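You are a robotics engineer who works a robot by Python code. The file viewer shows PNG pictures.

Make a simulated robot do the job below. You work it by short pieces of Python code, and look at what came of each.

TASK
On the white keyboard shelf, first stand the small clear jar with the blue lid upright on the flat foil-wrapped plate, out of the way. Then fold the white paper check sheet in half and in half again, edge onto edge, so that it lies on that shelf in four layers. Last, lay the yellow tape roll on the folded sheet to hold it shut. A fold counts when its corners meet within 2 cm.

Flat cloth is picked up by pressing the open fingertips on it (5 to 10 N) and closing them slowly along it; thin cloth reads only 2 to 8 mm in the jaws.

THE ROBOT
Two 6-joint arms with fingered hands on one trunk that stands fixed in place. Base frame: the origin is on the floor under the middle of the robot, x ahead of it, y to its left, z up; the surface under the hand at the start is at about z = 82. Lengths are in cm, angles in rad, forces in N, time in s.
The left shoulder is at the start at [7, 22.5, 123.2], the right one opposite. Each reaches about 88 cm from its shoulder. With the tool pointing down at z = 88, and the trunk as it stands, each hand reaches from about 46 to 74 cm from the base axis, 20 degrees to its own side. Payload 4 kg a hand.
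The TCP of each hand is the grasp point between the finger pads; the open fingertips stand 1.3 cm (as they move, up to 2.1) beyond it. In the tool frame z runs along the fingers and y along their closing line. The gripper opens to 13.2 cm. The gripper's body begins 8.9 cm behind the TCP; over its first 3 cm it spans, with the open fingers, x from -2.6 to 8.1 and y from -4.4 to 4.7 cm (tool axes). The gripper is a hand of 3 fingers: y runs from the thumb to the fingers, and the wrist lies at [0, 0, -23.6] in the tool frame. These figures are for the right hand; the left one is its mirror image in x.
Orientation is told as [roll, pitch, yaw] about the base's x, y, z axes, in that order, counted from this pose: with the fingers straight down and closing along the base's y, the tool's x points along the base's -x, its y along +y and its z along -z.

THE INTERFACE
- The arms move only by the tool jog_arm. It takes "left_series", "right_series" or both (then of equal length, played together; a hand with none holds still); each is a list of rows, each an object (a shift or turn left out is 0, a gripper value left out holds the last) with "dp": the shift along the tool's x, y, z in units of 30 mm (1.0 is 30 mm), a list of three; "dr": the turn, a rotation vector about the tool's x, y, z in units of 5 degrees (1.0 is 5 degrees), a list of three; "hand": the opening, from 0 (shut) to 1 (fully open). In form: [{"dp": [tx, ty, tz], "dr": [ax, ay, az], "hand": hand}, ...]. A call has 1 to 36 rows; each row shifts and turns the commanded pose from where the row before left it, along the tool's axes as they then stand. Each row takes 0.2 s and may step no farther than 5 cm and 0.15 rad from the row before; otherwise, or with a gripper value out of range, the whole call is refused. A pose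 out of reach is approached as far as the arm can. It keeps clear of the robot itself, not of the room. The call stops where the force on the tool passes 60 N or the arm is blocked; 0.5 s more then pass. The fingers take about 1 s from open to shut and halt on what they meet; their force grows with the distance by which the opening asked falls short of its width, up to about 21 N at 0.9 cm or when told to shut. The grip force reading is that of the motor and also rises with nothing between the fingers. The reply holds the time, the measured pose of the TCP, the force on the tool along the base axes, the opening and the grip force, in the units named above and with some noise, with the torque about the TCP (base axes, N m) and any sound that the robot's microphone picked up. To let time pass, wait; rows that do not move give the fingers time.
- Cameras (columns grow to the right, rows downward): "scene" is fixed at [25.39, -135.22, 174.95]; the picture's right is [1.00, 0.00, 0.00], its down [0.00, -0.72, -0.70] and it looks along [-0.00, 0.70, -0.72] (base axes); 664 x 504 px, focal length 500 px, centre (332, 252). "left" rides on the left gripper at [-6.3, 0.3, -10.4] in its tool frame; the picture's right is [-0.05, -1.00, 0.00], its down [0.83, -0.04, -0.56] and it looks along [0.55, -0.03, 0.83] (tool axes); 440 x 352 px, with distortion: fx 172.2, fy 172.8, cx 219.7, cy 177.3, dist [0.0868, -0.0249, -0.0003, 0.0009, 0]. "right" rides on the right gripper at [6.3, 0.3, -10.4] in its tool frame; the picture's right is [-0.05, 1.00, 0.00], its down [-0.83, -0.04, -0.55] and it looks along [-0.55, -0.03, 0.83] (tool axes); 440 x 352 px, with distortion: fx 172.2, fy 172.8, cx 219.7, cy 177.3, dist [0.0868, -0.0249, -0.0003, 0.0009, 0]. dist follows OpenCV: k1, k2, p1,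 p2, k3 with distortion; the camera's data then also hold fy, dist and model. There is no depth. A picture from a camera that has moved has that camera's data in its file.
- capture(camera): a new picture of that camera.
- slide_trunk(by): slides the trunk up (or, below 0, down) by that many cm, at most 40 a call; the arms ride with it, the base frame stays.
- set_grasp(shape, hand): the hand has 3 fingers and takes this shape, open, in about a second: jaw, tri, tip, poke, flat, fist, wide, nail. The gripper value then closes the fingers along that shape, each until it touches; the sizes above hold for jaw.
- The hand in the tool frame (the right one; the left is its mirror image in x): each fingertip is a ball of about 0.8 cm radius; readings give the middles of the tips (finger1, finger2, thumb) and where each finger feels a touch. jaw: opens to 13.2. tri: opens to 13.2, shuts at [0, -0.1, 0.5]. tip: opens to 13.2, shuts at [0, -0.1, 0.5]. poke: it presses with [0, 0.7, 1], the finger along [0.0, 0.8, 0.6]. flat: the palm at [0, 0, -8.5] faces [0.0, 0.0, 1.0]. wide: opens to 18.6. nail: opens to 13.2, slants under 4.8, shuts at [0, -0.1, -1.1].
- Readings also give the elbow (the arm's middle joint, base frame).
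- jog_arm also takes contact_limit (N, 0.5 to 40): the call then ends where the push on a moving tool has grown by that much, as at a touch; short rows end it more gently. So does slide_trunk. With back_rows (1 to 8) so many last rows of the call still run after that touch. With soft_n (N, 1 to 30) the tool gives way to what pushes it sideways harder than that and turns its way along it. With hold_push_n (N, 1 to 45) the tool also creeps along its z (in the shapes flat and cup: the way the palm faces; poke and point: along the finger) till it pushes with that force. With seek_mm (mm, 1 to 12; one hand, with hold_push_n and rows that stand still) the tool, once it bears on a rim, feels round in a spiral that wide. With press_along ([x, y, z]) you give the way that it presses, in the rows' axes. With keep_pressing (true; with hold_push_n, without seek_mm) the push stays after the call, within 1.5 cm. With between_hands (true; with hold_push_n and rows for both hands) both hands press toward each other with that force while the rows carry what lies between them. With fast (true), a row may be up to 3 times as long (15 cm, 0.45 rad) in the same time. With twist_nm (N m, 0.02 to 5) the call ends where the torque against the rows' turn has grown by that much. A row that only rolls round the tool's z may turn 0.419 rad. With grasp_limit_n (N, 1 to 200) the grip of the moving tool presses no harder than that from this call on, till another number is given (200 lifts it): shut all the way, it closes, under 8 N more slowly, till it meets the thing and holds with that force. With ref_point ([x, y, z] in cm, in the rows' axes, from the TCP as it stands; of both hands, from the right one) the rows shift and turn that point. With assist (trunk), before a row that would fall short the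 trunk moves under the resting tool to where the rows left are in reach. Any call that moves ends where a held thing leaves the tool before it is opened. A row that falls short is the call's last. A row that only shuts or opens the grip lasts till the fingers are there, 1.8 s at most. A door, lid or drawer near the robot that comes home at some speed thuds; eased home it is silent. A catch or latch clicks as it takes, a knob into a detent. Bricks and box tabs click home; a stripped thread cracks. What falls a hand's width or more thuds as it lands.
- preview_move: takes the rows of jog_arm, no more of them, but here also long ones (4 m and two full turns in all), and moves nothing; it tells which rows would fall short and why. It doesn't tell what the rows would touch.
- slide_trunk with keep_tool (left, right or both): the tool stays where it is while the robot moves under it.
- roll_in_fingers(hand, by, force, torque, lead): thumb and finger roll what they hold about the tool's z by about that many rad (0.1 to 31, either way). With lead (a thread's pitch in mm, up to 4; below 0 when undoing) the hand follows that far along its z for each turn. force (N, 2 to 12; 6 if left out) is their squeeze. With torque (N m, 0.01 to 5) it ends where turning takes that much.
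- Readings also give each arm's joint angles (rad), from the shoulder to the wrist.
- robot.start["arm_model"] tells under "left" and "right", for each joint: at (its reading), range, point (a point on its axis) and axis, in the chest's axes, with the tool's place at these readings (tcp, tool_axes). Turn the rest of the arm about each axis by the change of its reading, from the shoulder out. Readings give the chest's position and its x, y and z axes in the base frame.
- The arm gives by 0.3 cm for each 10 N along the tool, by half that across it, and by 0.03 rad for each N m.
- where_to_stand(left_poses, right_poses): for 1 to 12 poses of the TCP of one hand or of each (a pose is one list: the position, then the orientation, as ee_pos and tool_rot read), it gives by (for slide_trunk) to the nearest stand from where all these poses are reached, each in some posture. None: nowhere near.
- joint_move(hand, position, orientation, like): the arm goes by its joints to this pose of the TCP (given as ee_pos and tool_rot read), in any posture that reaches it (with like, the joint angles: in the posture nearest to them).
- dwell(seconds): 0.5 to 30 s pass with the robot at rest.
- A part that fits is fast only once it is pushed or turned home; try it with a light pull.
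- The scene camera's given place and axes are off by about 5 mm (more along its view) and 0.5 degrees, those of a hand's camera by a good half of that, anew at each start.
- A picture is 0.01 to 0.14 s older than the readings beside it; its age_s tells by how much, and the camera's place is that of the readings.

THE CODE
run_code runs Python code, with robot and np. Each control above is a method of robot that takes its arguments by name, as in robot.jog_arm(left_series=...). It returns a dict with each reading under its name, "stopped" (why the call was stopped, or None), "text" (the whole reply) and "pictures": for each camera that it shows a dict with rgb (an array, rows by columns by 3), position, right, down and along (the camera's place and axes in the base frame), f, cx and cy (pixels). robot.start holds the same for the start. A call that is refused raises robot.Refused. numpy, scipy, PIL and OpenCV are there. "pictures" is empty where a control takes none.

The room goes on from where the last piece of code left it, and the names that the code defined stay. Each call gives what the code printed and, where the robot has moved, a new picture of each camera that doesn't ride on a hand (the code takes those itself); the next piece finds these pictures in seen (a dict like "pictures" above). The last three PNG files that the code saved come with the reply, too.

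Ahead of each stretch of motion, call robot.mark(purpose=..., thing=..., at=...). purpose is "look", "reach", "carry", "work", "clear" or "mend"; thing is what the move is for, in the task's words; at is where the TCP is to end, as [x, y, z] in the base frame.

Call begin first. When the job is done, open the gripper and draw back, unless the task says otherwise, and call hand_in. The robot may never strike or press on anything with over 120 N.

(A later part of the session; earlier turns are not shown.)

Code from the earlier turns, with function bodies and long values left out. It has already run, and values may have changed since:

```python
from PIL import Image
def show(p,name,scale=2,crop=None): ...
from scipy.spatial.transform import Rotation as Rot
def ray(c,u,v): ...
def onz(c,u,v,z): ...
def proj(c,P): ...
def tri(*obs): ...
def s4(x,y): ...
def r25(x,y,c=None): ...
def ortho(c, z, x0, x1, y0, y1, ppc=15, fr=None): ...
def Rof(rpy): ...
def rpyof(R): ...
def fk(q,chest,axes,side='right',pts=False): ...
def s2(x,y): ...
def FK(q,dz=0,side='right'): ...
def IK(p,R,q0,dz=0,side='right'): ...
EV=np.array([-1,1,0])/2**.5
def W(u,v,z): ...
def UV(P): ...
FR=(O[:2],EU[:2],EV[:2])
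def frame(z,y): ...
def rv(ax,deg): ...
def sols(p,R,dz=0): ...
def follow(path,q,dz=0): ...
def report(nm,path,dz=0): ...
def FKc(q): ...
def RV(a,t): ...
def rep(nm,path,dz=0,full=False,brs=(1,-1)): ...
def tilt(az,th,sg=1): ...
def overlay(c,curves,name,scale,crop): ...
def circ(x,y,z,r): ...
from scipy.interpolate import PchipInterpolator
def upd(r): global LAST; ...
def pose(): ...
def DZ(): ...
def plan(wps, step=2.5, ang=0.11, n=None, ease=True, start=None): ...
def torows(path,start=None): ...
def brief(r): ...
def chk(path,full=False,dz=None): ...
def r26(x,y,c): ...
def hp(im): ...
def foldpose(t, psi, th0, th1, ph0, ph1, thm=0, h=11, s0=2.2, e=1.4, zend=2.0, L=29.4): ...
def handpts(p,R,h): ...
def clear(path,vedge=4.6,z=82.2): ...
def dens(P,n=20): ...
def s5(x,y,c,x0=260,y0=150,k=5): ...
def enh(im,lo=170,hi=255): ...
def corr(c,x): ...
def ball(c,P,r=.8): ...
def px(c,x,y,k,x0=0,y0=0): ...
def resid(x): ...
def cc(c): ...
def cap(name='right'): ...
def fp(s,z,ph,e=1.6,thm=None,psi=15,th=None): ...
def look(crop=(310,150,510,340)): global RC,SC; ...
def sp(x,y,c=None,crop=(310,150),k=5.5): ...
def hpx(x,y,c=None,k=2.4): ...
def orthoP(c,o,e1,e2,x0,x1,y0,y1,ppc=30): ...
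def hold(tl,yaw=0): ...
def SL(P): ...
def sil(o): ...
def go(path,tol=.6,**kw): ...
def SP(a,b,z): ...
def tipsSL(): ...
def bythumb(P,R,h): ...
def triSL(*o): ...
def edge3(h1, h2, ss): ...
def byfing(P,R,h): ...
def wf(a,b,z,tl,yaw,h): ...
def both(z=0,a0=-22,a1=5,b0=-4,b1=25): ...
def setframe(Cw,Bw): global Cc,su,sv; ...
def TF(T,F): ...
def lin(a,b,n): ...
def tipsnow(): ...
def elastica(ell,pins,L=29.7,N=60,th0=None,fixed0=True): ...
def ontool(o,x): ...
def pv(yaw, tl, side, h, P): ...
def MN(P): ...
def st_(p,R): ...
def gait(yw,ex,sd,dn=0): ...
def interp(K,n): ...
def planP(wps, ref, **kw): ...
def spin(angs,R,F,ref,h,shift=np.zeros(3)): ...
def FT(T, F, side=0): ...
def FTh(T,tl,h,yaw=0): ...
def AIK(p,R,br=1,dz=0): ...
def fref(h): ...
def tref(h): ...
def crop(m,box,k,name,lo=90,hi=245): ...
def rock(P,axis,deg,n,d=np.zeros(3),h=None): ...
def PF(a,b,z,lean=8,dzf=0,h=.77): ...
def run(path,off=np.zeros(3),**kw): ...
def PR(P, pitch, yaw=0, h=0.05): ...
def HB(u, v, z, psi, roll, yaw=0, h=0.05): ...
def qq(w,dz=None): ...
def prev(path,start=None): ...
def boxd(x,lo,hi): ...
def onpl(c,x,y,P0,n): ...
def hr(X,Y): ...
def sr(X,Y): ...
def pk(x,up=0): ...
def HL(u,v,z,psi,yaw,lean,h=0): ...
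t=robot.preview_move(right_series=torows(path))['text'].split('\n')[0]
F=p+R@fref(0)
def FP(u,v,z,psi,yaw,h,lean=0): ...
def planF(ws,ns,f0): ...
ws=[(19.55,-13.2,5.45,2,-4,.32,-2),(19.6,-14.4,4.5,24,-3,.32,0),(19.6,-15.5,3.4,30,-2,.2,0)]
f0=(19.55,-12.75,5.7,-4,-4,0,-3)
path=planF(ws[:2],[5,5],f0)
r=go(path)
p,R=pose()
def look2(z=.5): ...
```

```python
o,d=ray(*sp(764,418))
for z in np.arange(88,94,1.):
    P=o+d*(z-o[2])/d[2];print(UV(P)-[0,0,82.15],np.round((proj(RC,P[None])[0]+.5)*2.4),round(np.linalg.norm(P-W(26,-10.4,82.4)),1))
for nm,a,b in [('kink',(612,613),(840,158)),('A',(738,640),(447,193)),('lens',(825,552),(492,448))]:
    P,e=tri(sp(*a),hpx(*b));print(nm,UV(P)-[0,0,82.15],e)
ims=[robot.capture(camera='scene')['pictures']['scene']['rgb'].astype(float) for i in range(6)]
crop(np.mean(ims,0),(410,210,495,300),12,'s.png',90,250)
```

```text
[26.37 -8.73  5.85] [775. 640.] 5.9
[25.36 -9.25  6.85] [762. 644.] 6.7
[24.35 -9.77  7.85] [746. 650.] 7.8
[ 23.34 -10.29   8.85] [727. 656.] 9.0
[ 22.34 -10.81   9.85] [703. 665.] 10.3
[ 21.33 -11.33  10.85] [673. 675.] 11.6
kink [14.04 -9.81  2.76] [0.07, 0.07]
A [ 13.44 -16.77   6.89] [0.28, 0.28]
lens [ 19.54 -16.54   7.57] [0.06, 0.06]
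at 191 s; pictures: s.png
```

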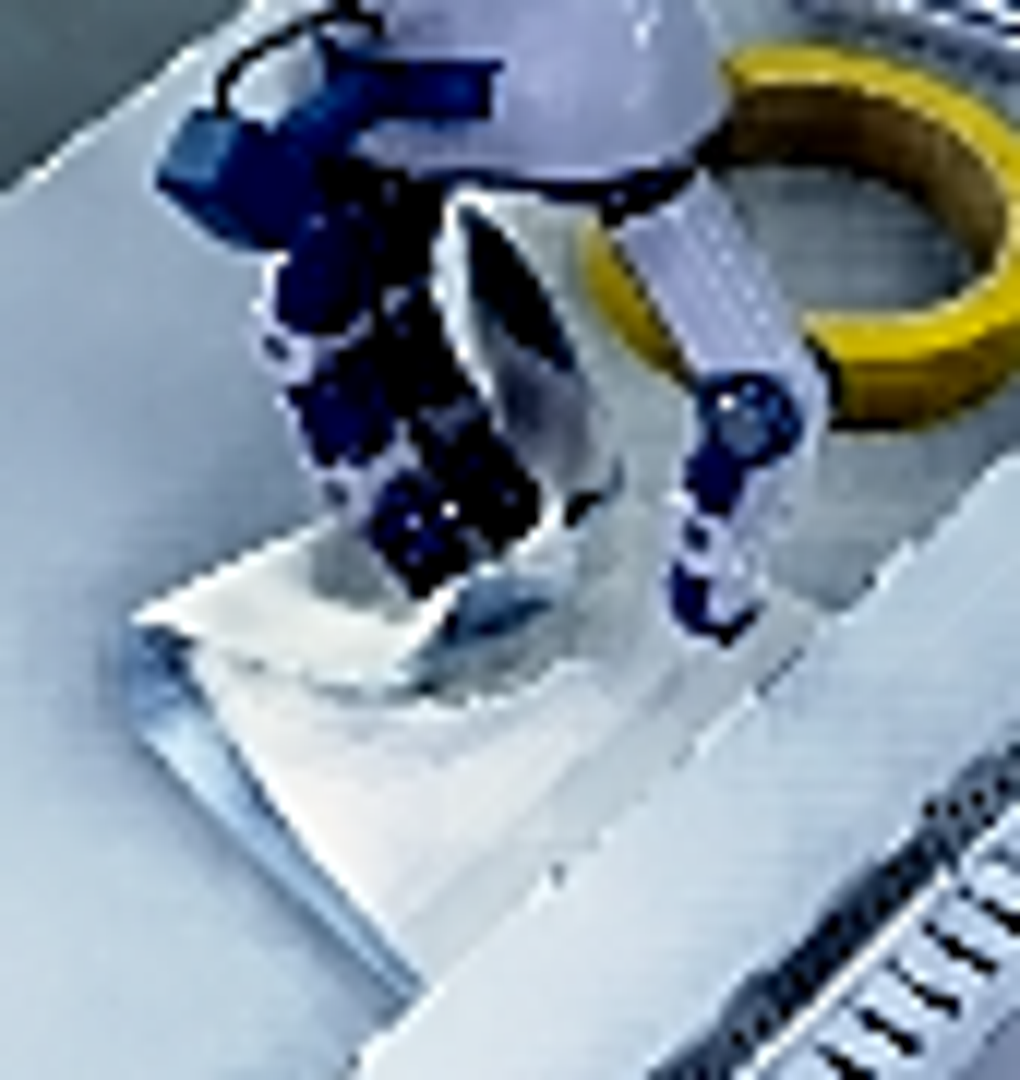

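```python
def F2P(u,v,z,psi,yaw,h,side=0):
    # pose by finger2's centre; side turns about the closing line
    R=HB(0,0,0,psi,0,yaw)[1]@Rot.from_rotvec([0,np.radians(side),0]).as_matrix();return (W(u,v,82.15+z)-R@np.array([-1.22,h*6.6+.8,.52]),R,h)
def planG(fn,ws,ns,f0):
    A=np.array([f0]+list(ws),float);s=np.r_[0,np.cumsum(ns)];I=PchipInterpolator(s,A)
    return [fn(*I(k)) for k in range(1,s[-1]+1)]
def tipsU(x):
    p,R,h=x;return [np.round(UV(p+R@np.array(t))-[0,0,82.15],1).tolist() for t in ([1.22,h*6.6+.8,.52],[-1.22,h*6.6+.8,.52],[0,-h*6.6-.92,.42],[-1.22,.55*(h*6.6+.8)+3,-3.6])]
f0=(20.9,-14.33,4.38,24,-3,.32,0)
ws=[(21.0,-15.2,3.6,31,-12,.32,0),(21.3,-15.7,3.1,31,-45,.32,0),(22.0,-15.9,2.8,22,-75,.32,0),(22.4,-16.0,2.6,14,-90,.32,0)]
path=planG(F2P,ws,[3,6,6,4],f0);chk(path);prev(path)
for x in path[::2]: print(tipsU(x),boxd(x,(0,-26,80),(31,-21,87.45)))
```

```text
rows 19 margin 0.30@18 top elbow uvz [  6.14   7.22 134.15] end q [2.01 0.53 1.2  2.57 0.9  2.27]
every row is in reach
[[18.5, -14.5, 4.1], [20.9, -14.7, 4.1], [19.2, -19.8, 6.9], [21.3, -11.3, 7.0]] 1.1
[[18.6, -14.7, 3.6], [21.0, -15.2, 3.6], [18.8, -19.9, 6.7], [21.7, -11.7, 6.3]] 1.0
[[18.8, -14.5, 3.4], [21.1, -15.4, 3.4], [18.1, -19.7, 6.5], [22.4, -12.1, 6.0]] 1.0
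[[19.1, -14.2, 3.2], [21.2, -15.6, 3.2], [17.4, -19.1, 6.4], [23.1, -12.6, 5.9]] 1.3
[[19.6, -14.0, 3.1], [21.3, -15.7, 3.1], [16.9, -18.4, 6.2], [23.8, -13.2, 5.8]] 2.0
[[20.1, -13.8, 3.0], [21.5, -15.8, 3.0], [16.6, -17.7, 6.0], [24.4, -13.8, 5.7]] 2.6
[[20.8, -13.6, 2.9], [21.8, -15.8, 2.9], [16.4, -16.9, 5.6], [24.8, -14.5, 5.9]] 3.3
[[21.4, -13.5, 2.8], [22.0, -15.9, 2.8], [16.4, -16.1, 5.1], [25.0, -15.1, 6.0]] 4.1
[[21.9, -13.5, 2.7], [22.2, -16.0, 2.7], [16.5, -15.4, 4.7], [25.1, -15.6, 6.1]] 4.3
[[22.4, -13.6, 2.6], [22.4, -16.0, 2.6], [16.7, -14.8, 4.1], [25.0, -16.0, 6.2]] 4.0
at 191 s; pictures: scene
```

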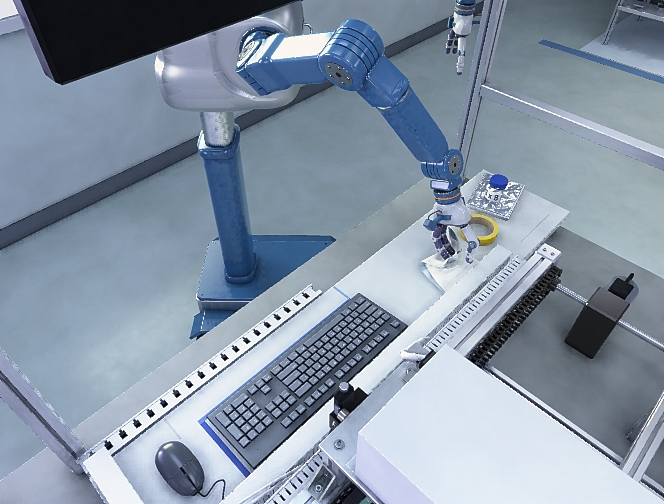

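```python
ws=[(21.0,-15.3,3.2,34,-10,.32,0),(21.3,-15.8,2.9,33,-45,.32,0),(22.0,-16.0,2.75,22,-75,.32,0),(22.4,-16.1,2.6,14,-90,.32,0)]
path=planG(F2P,ws,[4,6,6,4],f0);print([boxd(x,(0,-26,80),(31,-21,87.45)) for x in path])
robot.mark(purpose='work',thing='white paper check sheet',at=list(np.round(path[-1][0],1)))
r=go(path[:10]);p,R=pose();print([UV(p+R@np.array(t))-[0,0,82.15] for t in r['right_fingertips']]);look2()
```

```text
[1.1, 1.0, 0.9, 0.9, 0.8, 0.9, 1.0, 1.3, 1.6, 1.9, 2.2, 2.5, 2.9, 3.2, 3.6, 4.0, 4.2, 4.2, 4.0, 3.9]
t 193.4 stop None p [ 55.29 -51.97  87.1 ] uvz [ 18.82 -16.38  87.1 ] rot [-0.574, -0.008, -0.003] F [-1.0, 0.2, 2.3] w 4.16 gf 0.0 q [2.082, 0.457, 0.0, 1.501, 1.813, 0.747, 2.271] chest z 121.49
[array([ 19.39, -14.1 ,   3.01]), array([ 21.21, -15.77,   2.86]), array([ 16.82, -18.27,   6.11])]
at 193 s; pictures: scene, r1.png, s.png, o1.png
```

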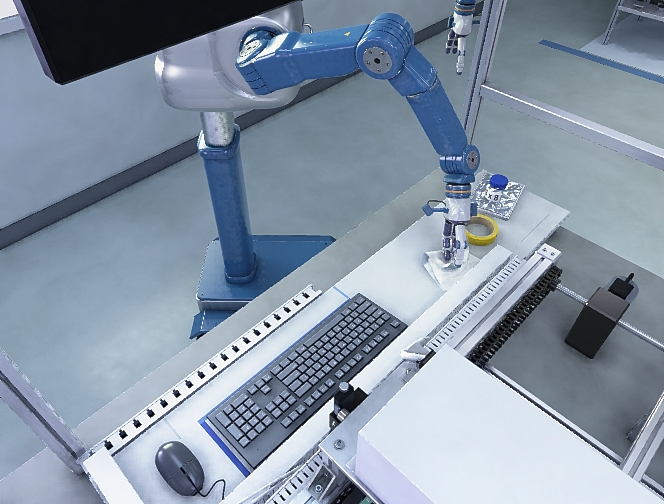

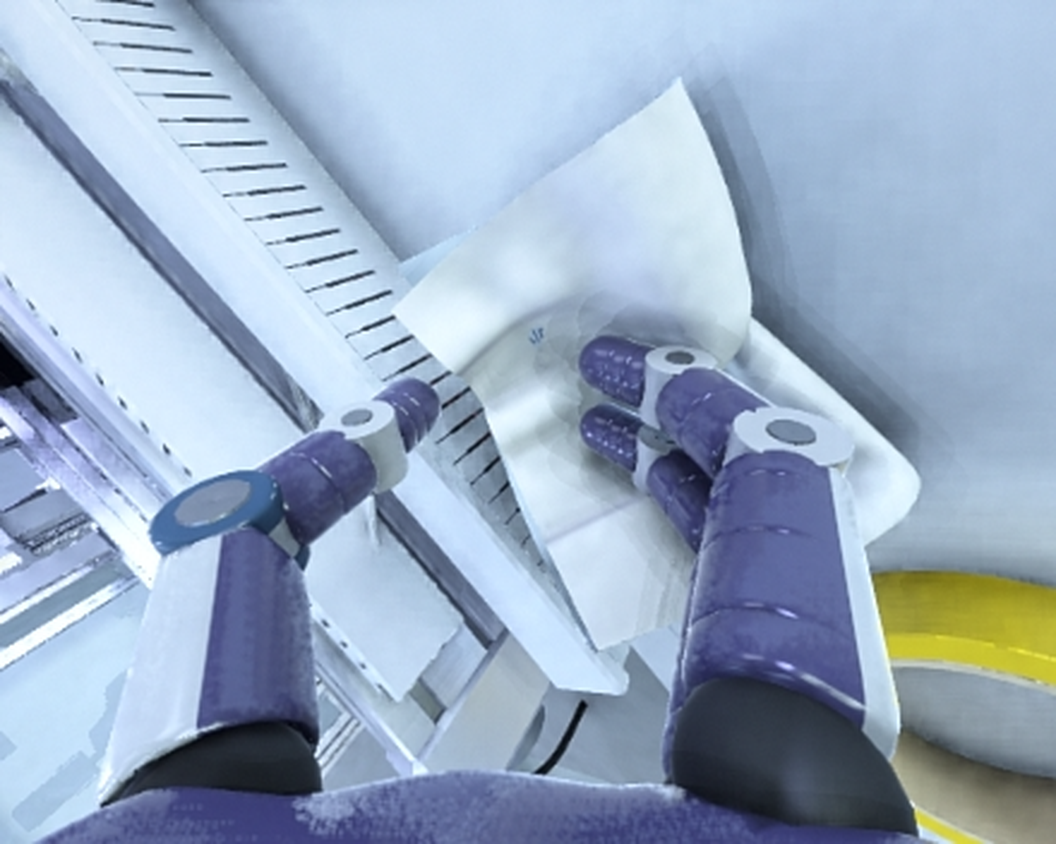

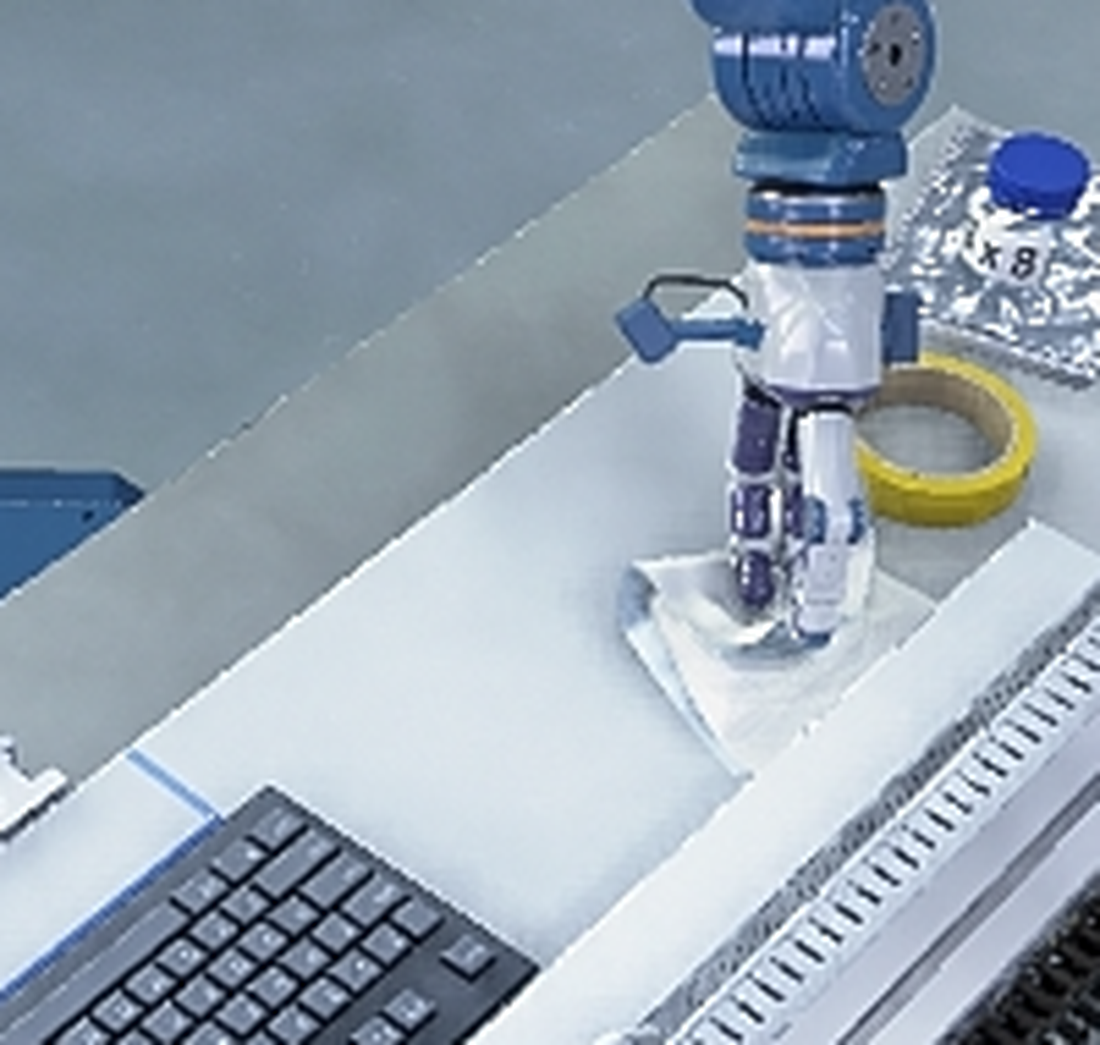

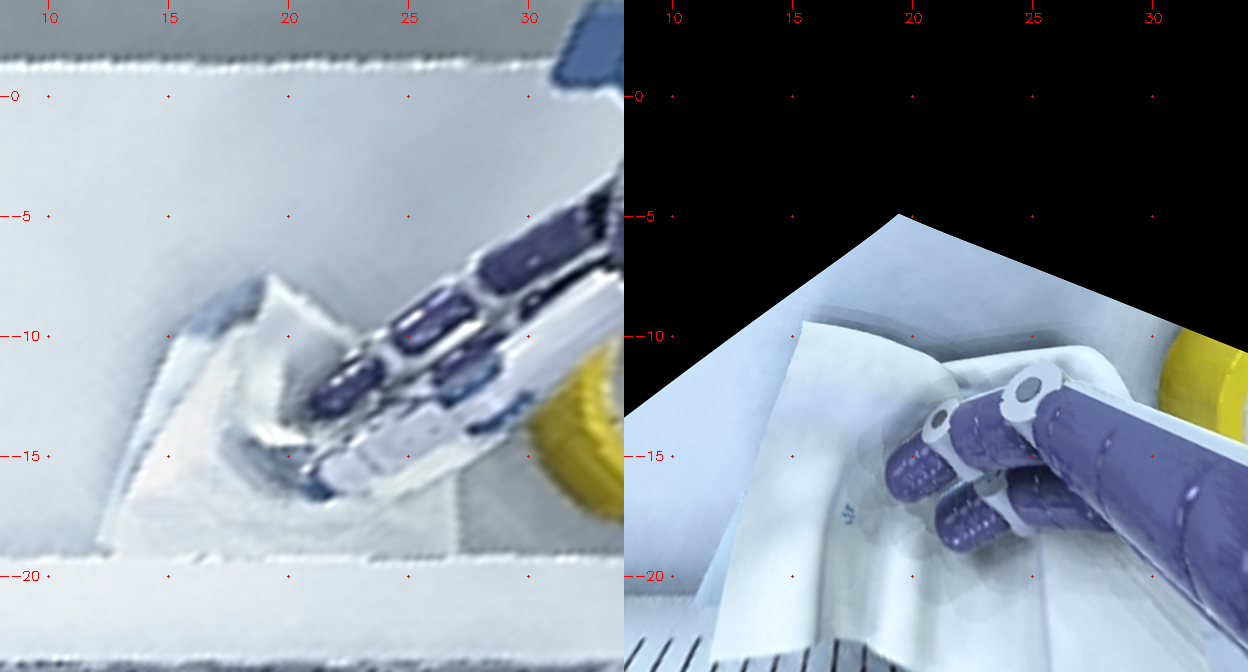

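```python
r=go(path[10:]);p,R=pose();print([UV(p+R@np.array(t))-[0,0,82.15] for t in r['right_fingertips']]);look2()
```

```text
t 195.9 stop None p [ 54.99 -50.37  85.95] uvz [ 19.74 -15.03  85.95] rot [-0.249, 0.0, -0.775] F [-0.7, 0.5, 2.6] w 4.28 gf 0.0 q [2.0, 0.529, 0.0, 1.185, 2.569, 0.904, 2.257] chest z 121.49
[array([ 22.43, -13.76,   2.64]), array([ 22.36, -16.2 ,   2.71]), array([ 16.65, -15.04,   4.11])]
at 196 s; pictures: scene, r1.png, s.png, o1.png
```

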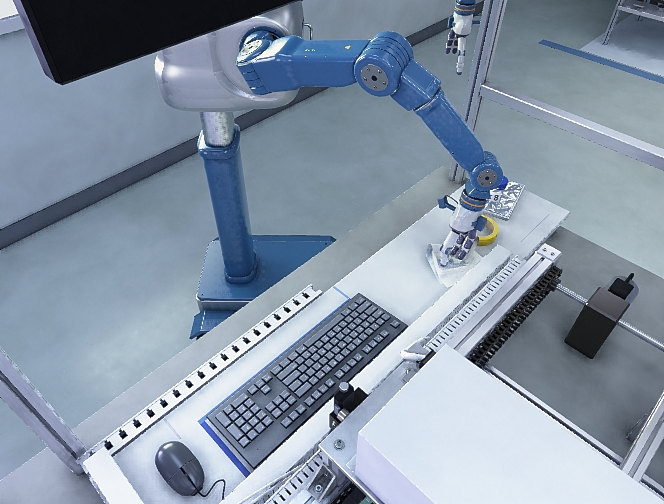

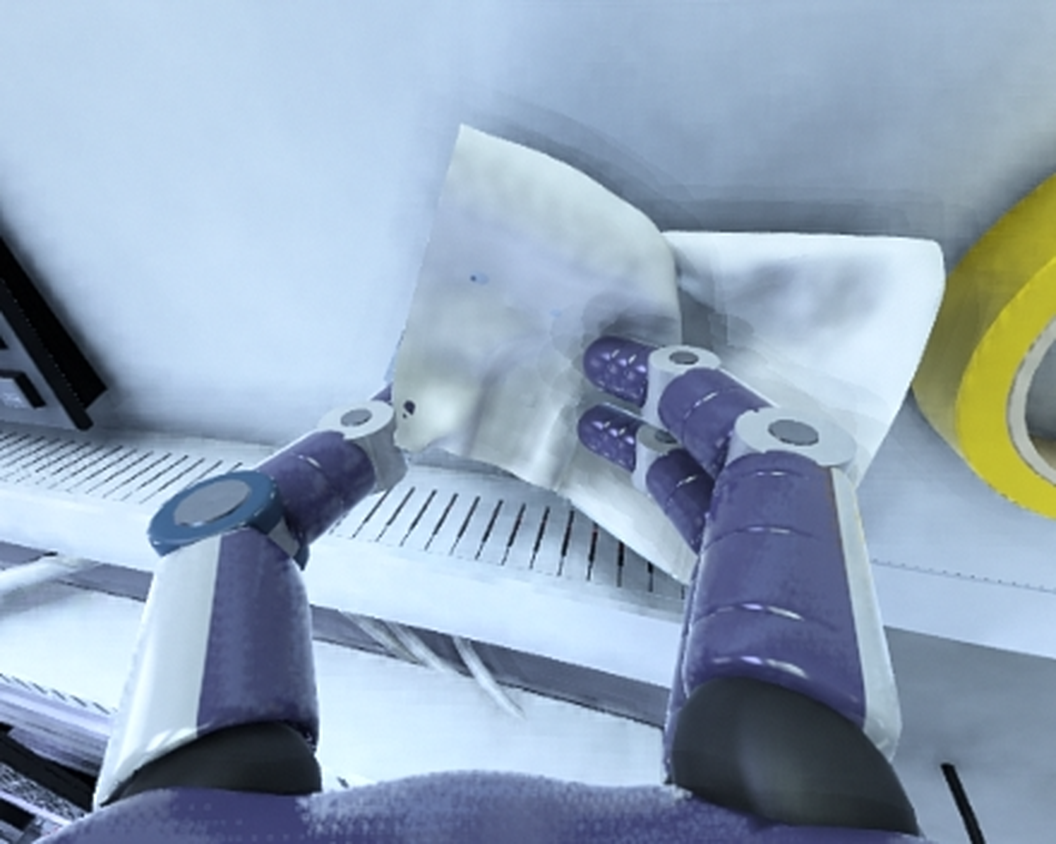

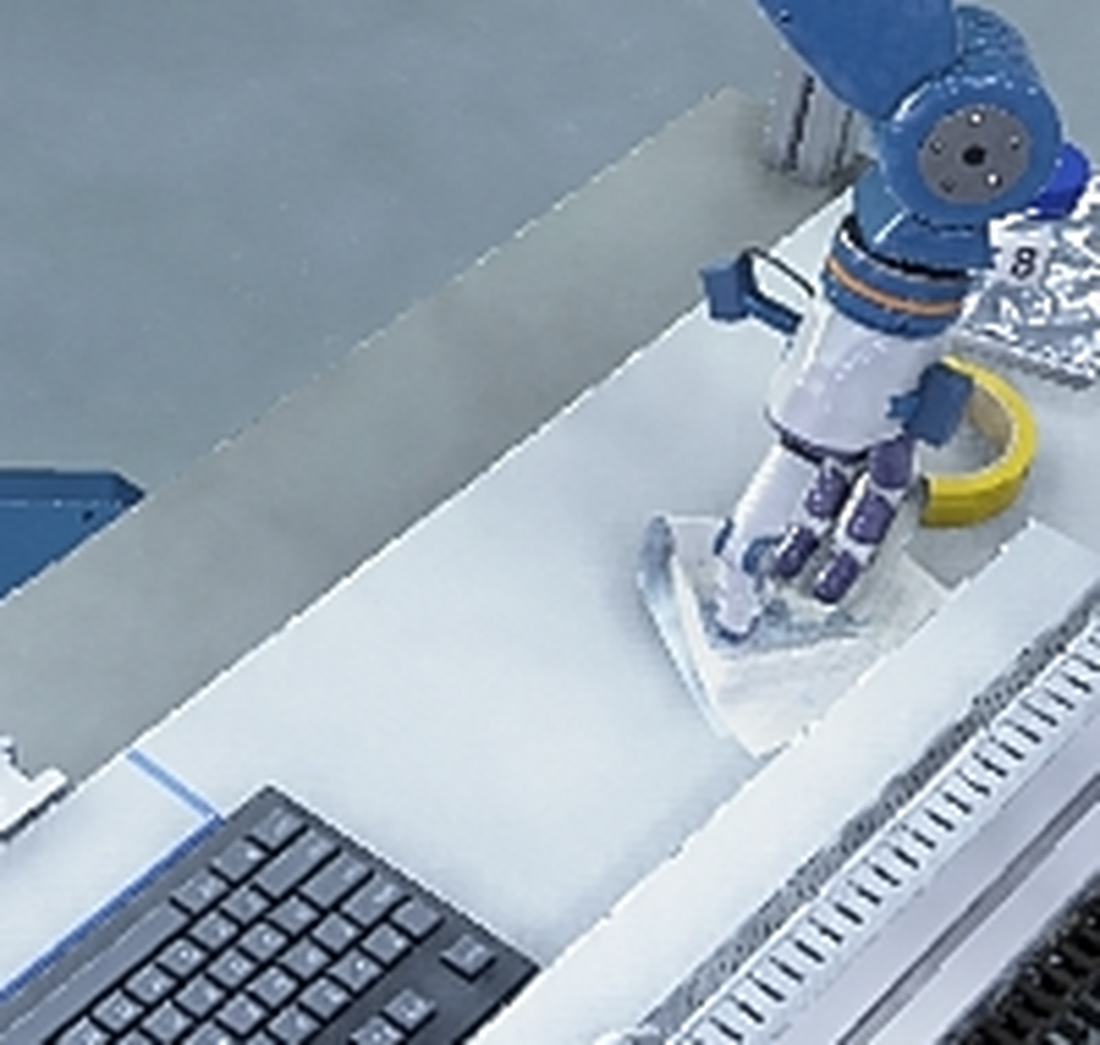

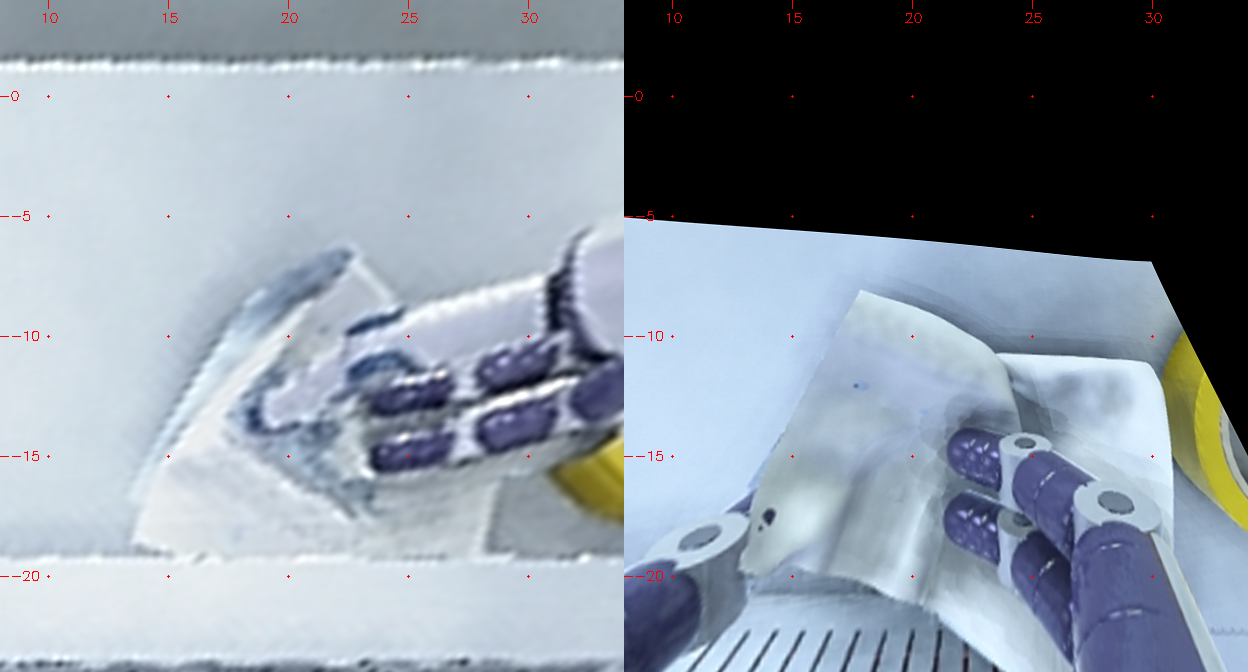

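```python
f0=(22.4,-16.2,2.7,14,-90,.32,0)
ws=[(22.4,-16.2,2.9,14,-90,.66,0),(23.2,-16.0,5.6,14,-90,.66,0)]
path=planG(F2P,ws,[4,4],f0);path=[(a,b,h) for (a,b,_),h in zip(path,[.40,.49,.58,.66,.66,.66,.66,.66])];chk(path)
robot.mark(purpose='mend',thing='white paper check sheet',at=list(np.round(path[-1][0],1)))
r=go(path);p,R=pose();print([UV(p+R@np.array(t))-[0,0,82.15] for t in r['right_fingertips']]);look2()
```

```text
rows 8 margin 0.32@0 top elbow uvz [ 12.02   6.93 132.46] end q [2.12 0.59 1.27 2.48 0.95 2.29]
t 198.1 stop None p [ 53.56 -51.15  89.3 ] uvz [ 18.18 -14.57  89.3 ] rot [-0.244, 0.0, -0.788] F [-0.1, 0.7, 0.7] w 8.91 gf 0.1 q [2.122, 0.585, 0.0, 1.271, 2.484, 0.944, 2.295] chest z 121.49
[array([ 23.17, -13.32,   5.42]), array([ 23.05, -15.77,   5.52]), array([ 12.92, -14.52,   7.95])]
at 198 s; pictures: scene, r1.png, s.png, o1.png
```

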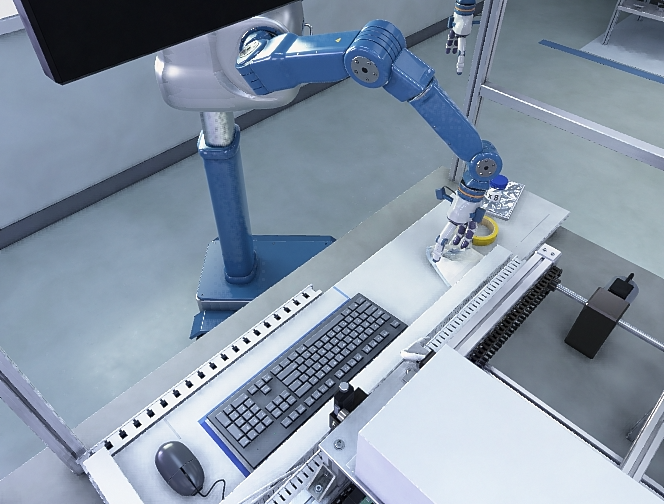

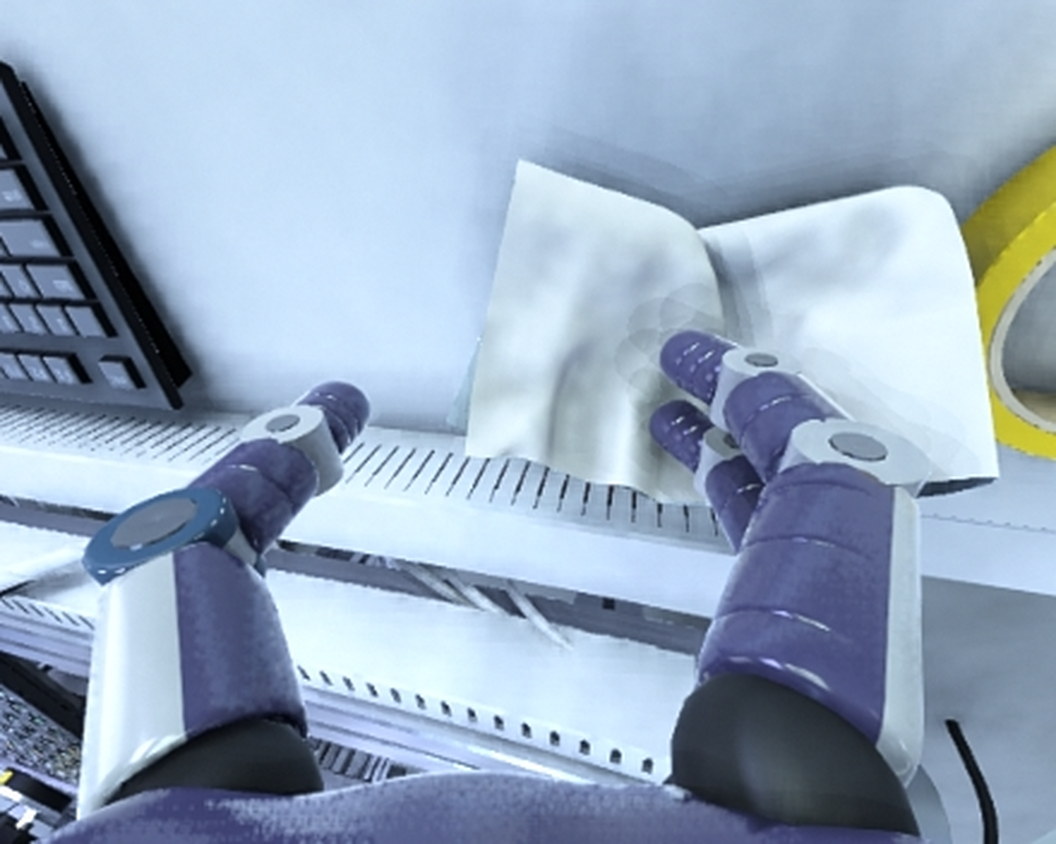

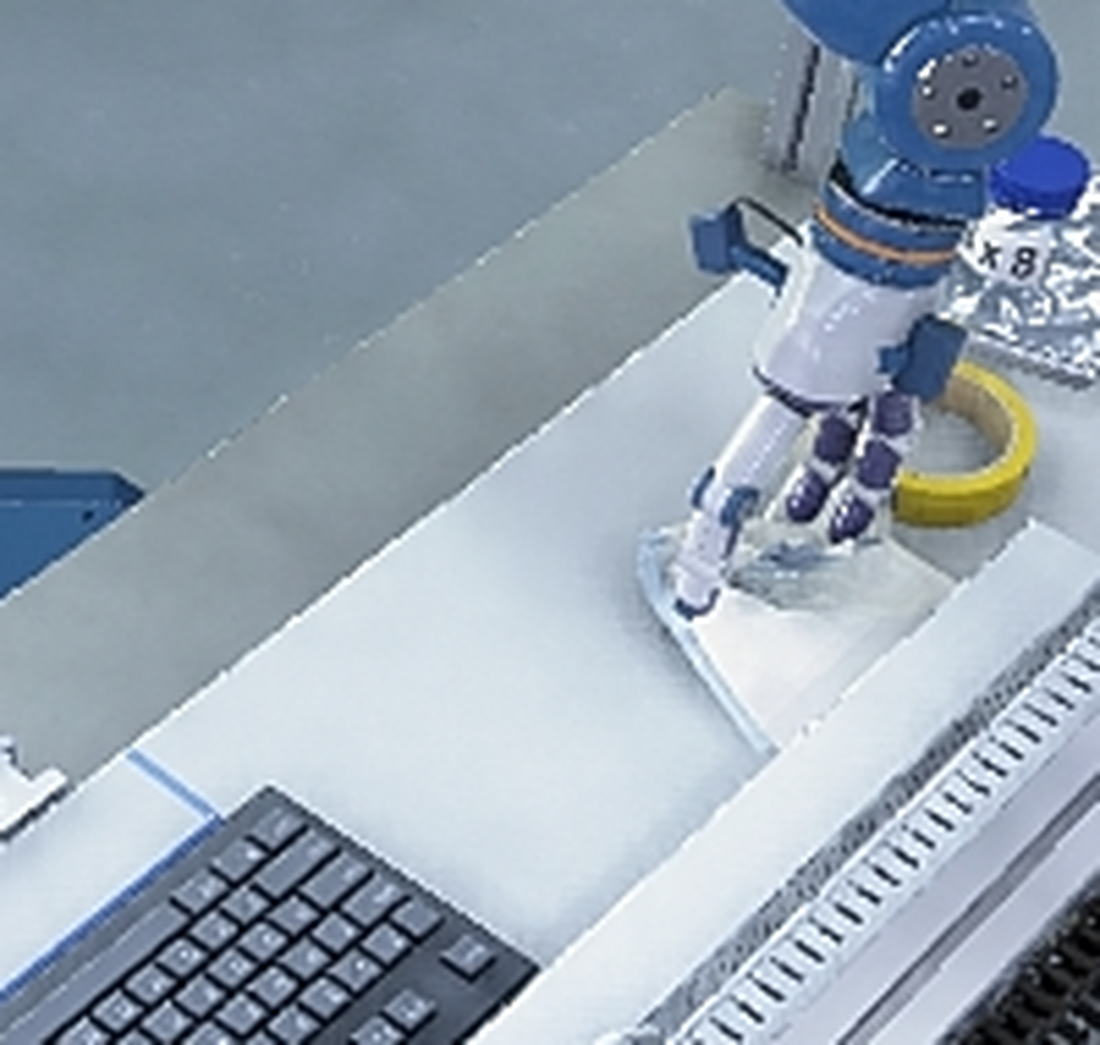

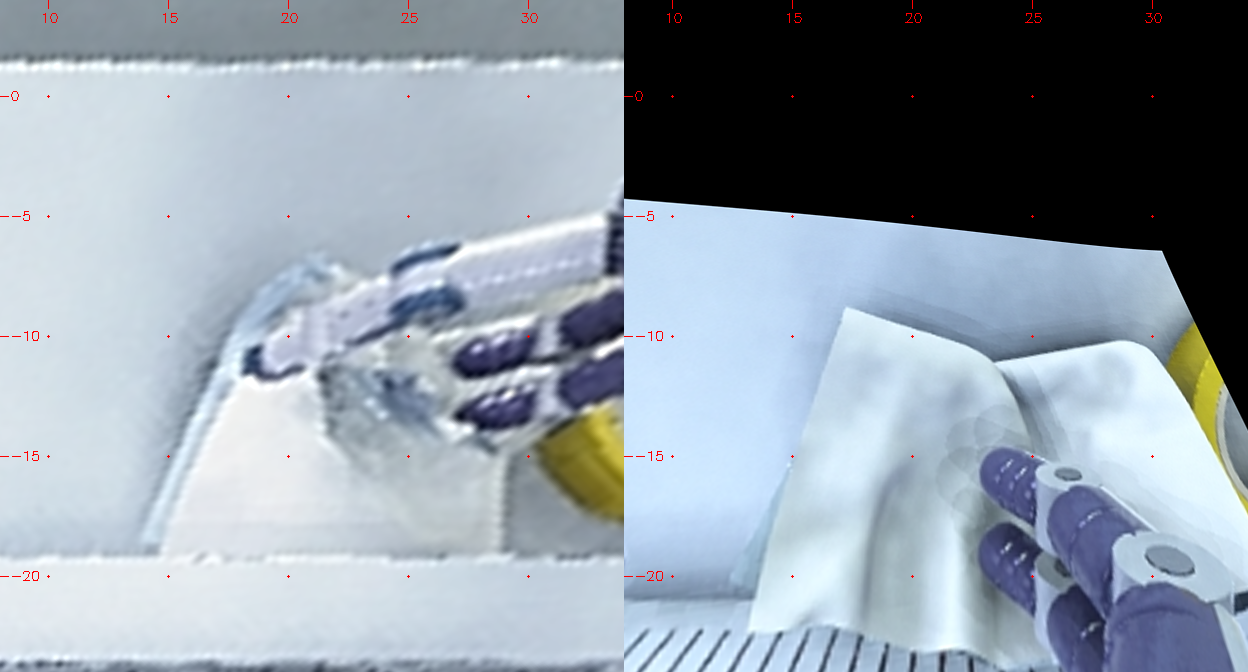

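```python
ims=[robot.capture(camera='scene')['pictures']['scene']['rgb'].astype(float) for i in range(6)]
crop(np.mean(ims,0),(415,215,495,295),13,'s.png',110,250)
for nm,a,b in [('kink',(660,528),(519,159)),('A',(733,590),(466,455)),('D',(765,755),(447,425))]:
    P,e=tri(sp(*a),hpx(*b));print(nm,UV(P)-[0,0,82.15],e)
for nm,xy in [('A',(466,455)),('rim near',(998,476)),('rim fold',(925,187)),('tuck',(700,230))]:
    o,d=ray(*hpx(*xy));print(nm,[np.round(UV(o+d*(82.15+z-o[2])/d[2])[:2],1).tolist() for z in (0,2,4,6,7,8)])
```

```text
kink [18.4  -8.8   4.38] [0.17, 0.17]
A [ 16.11 -15.58   7.2 ] [1.13, 1.13]
D [ 13.02 -19.35   1.7 ] [0.13, 0.13]
A [[13.0, -22.7], [14.0, -21.0], [15.0, -19.3], [16.1, -17.6], [16.6, -16.8], [17.1, -16.0]]
rim near [[35.7, -20.4], [34.1, -19.0], [32.5, -17.6], [30.9, -16.2], [30.1, -15.5], [29.3, -14.8]]
rim fold [[29.5, -10.3], [28.6, -10.1], [27.7, -9.8], [26.9, -9.6], [26.4, -9.4], [26.0, -9.3]]
tuck [[23.6, -11.2], [23.4, -10.8], [23.2, -10.5], [23.0, -10.2], [22.9, -10.0], [22.8, -9.8]]
at 198 s; pictures: s.png
```

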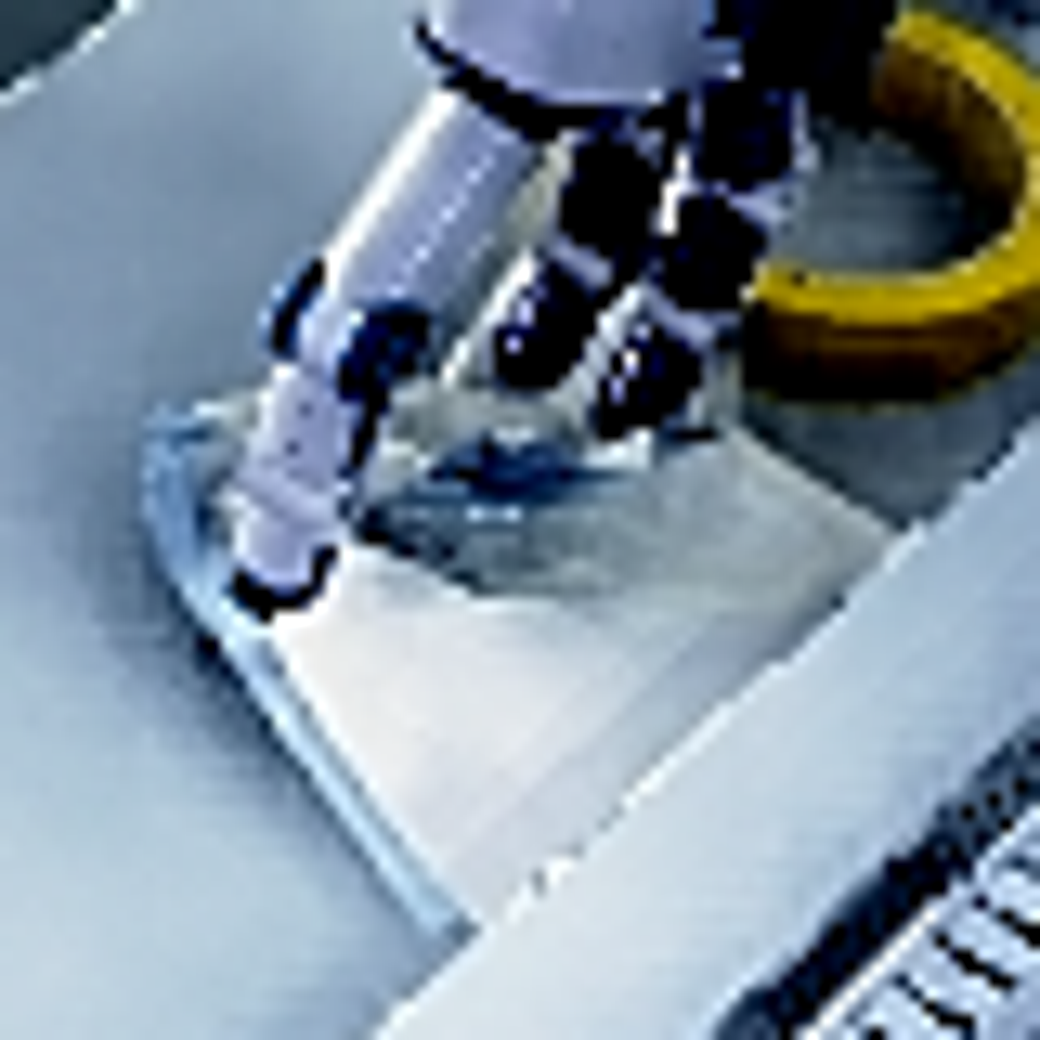

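```python
f0=(23.05,-15.77,5.52,14,-90,.66,0)
ws=[(23.05,-15.8,5.45,27,-90,.56,0),(23.05,-15.8,5.4,39,-92,.25,0)]
pa=planG(F2P,ws,[3,4],f0);pa=[(a,b,h) for (a,b,_),h in zip(pa,[.66,.62,.56,.48,.40,.32,.25])]
f1=ws[-1]
ws=[(23.05,-16.5,4.4,24,-91,.28,0),(23.0,-17.2,3.3,10,-88,.31,0),(23.0,-17.6,2.4,2,-85,.34,0)]
pb=planG(F2P,ws,[3,3,3],f1);pb=[(a,b,h) for (a,b,_),h in zip(pb,[.25,.25,.28,.28,.28,.31,.31,.34,.34])]
path=pa+pb;chk(path);prev(path)
for x in path[::2]+[path[-1]]: print(tipsU(x),boxd(x,(0,-26,80),(31,-21,87.45)))
```

```text
rows 16 margin 0.13@15 top elbow uvz [ 13.9    7.14 132.06] end q [2.02 0.64 1.17 2.74 0.79 1.97]
every row is in reach
[[23.2, -13.3, 5.4], [23.2, -15.8, 5.4], [13.3, -14.6, 8.9], [25.2, -15.8, 9.1]] 4.4
[[23.0, -13.4, 5.5], [23.0, -15.8, 5.5], [15.0, -14.6, 9.7], [25.8, -15.8, 8.7]] 4.4
[[22.9, -13.4, 5.5], [22.9, -15.8, 5.5], [17.1, -14.5, 9.5], [26.4, -15.8, 8.2]] 4.4
[[23.1, -13.4, 5.4], [23.0, -15.8, 5.4], [19.3, -14.4, 8.6], [27.1, -15.9, 7.4]] 4.3
[[23.0, -13.8, 4.8], [22.9, -16.3, 4.8], [18.6, -14.9, 7.3], [26.6, -16.4, 7.5]] 3.8
[[23.0, -14.3, 4.1], [23.0, -16.7, 4.1], [17.9, -15.5, 5.9], [26.0, -16.8, 7.4]] 3.4
[[22.9, -14.8, 3.3], [23.0, -17.2, 3.3], [17.3, -16.2, 4.4], [25.4, -17.1, 7.1]] 3.0
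[[22.9, -15.1, 2.7], [23.1, -17.5, 2.7], [16.8, -16.7, 3.2], [25.0, -17.4, 6.7]] 2.7
[[22.8, -15.2, 2.4], [23.0, -17.6, 2.4], [16.7, -16.9, 2.7], [24.8, -17.4, 6.5]] 2.6
at 198 s; pictures: scene
```

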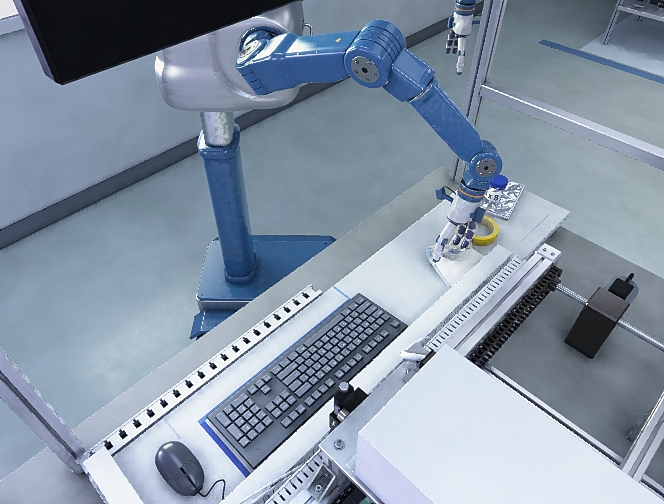

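```python
ws=[(23.05,-16.0,5.2,23,-92,.25,0),(23.05,-16.3,4.8,10,-92,.25,0)]
pb=planG(F2P,ws,[3,3],f1);pb=[(a,b,.25) for a,b,_ in pb]
path=pa+pb
for x in path[-3:]: print(tipsU(x))
robot.mark(purpose='work',thing='white paper check sheet',at=list(np.round(path[-1][0],1)))
r=go(path);p,R=pose();print([UV(p+R@np.array(t))-[0,0,82.15] for t in r['right_fingertips']]);look2()
```

```text
[[23.1, -13.6, 5.1], [23.0, -16.1, 5.1], [18.4, -14.7, 6.8], [26.1, -16.2, 8.4]]
[[23.1, -13.7, 5.0], [23.0, -16.2, 5.0], [18.2, -14.8, 6.3], [25.9, -16.3, 8.5]]
[[23.1, -13.9, 4.8], [23.0, -16.3, 4.8], [18.2, -14.9, 5.8], [25.6, -16.4, 8.5]]
t 201.1 stop None p [ 55.86 -49.67  87.91] uvz [ 20.85 -15.15  87.91] rot [-0.177, -0.001, -0.823] F [0.0, 0.5, -0.3] w 2.88 gf 0.6 q [2.059, 0.552, 0.0, 1.201, 2.618, 0.909, 2.255] chest z 121.49
[array([ 23.02, -14.01,   4.79]), array([ 22.93, -16.46,   4.82]), array([ 18.73, -15.08,   5.7 ])]
at 201 s; pictures: scene, r1.png, s.png, o1.png
```

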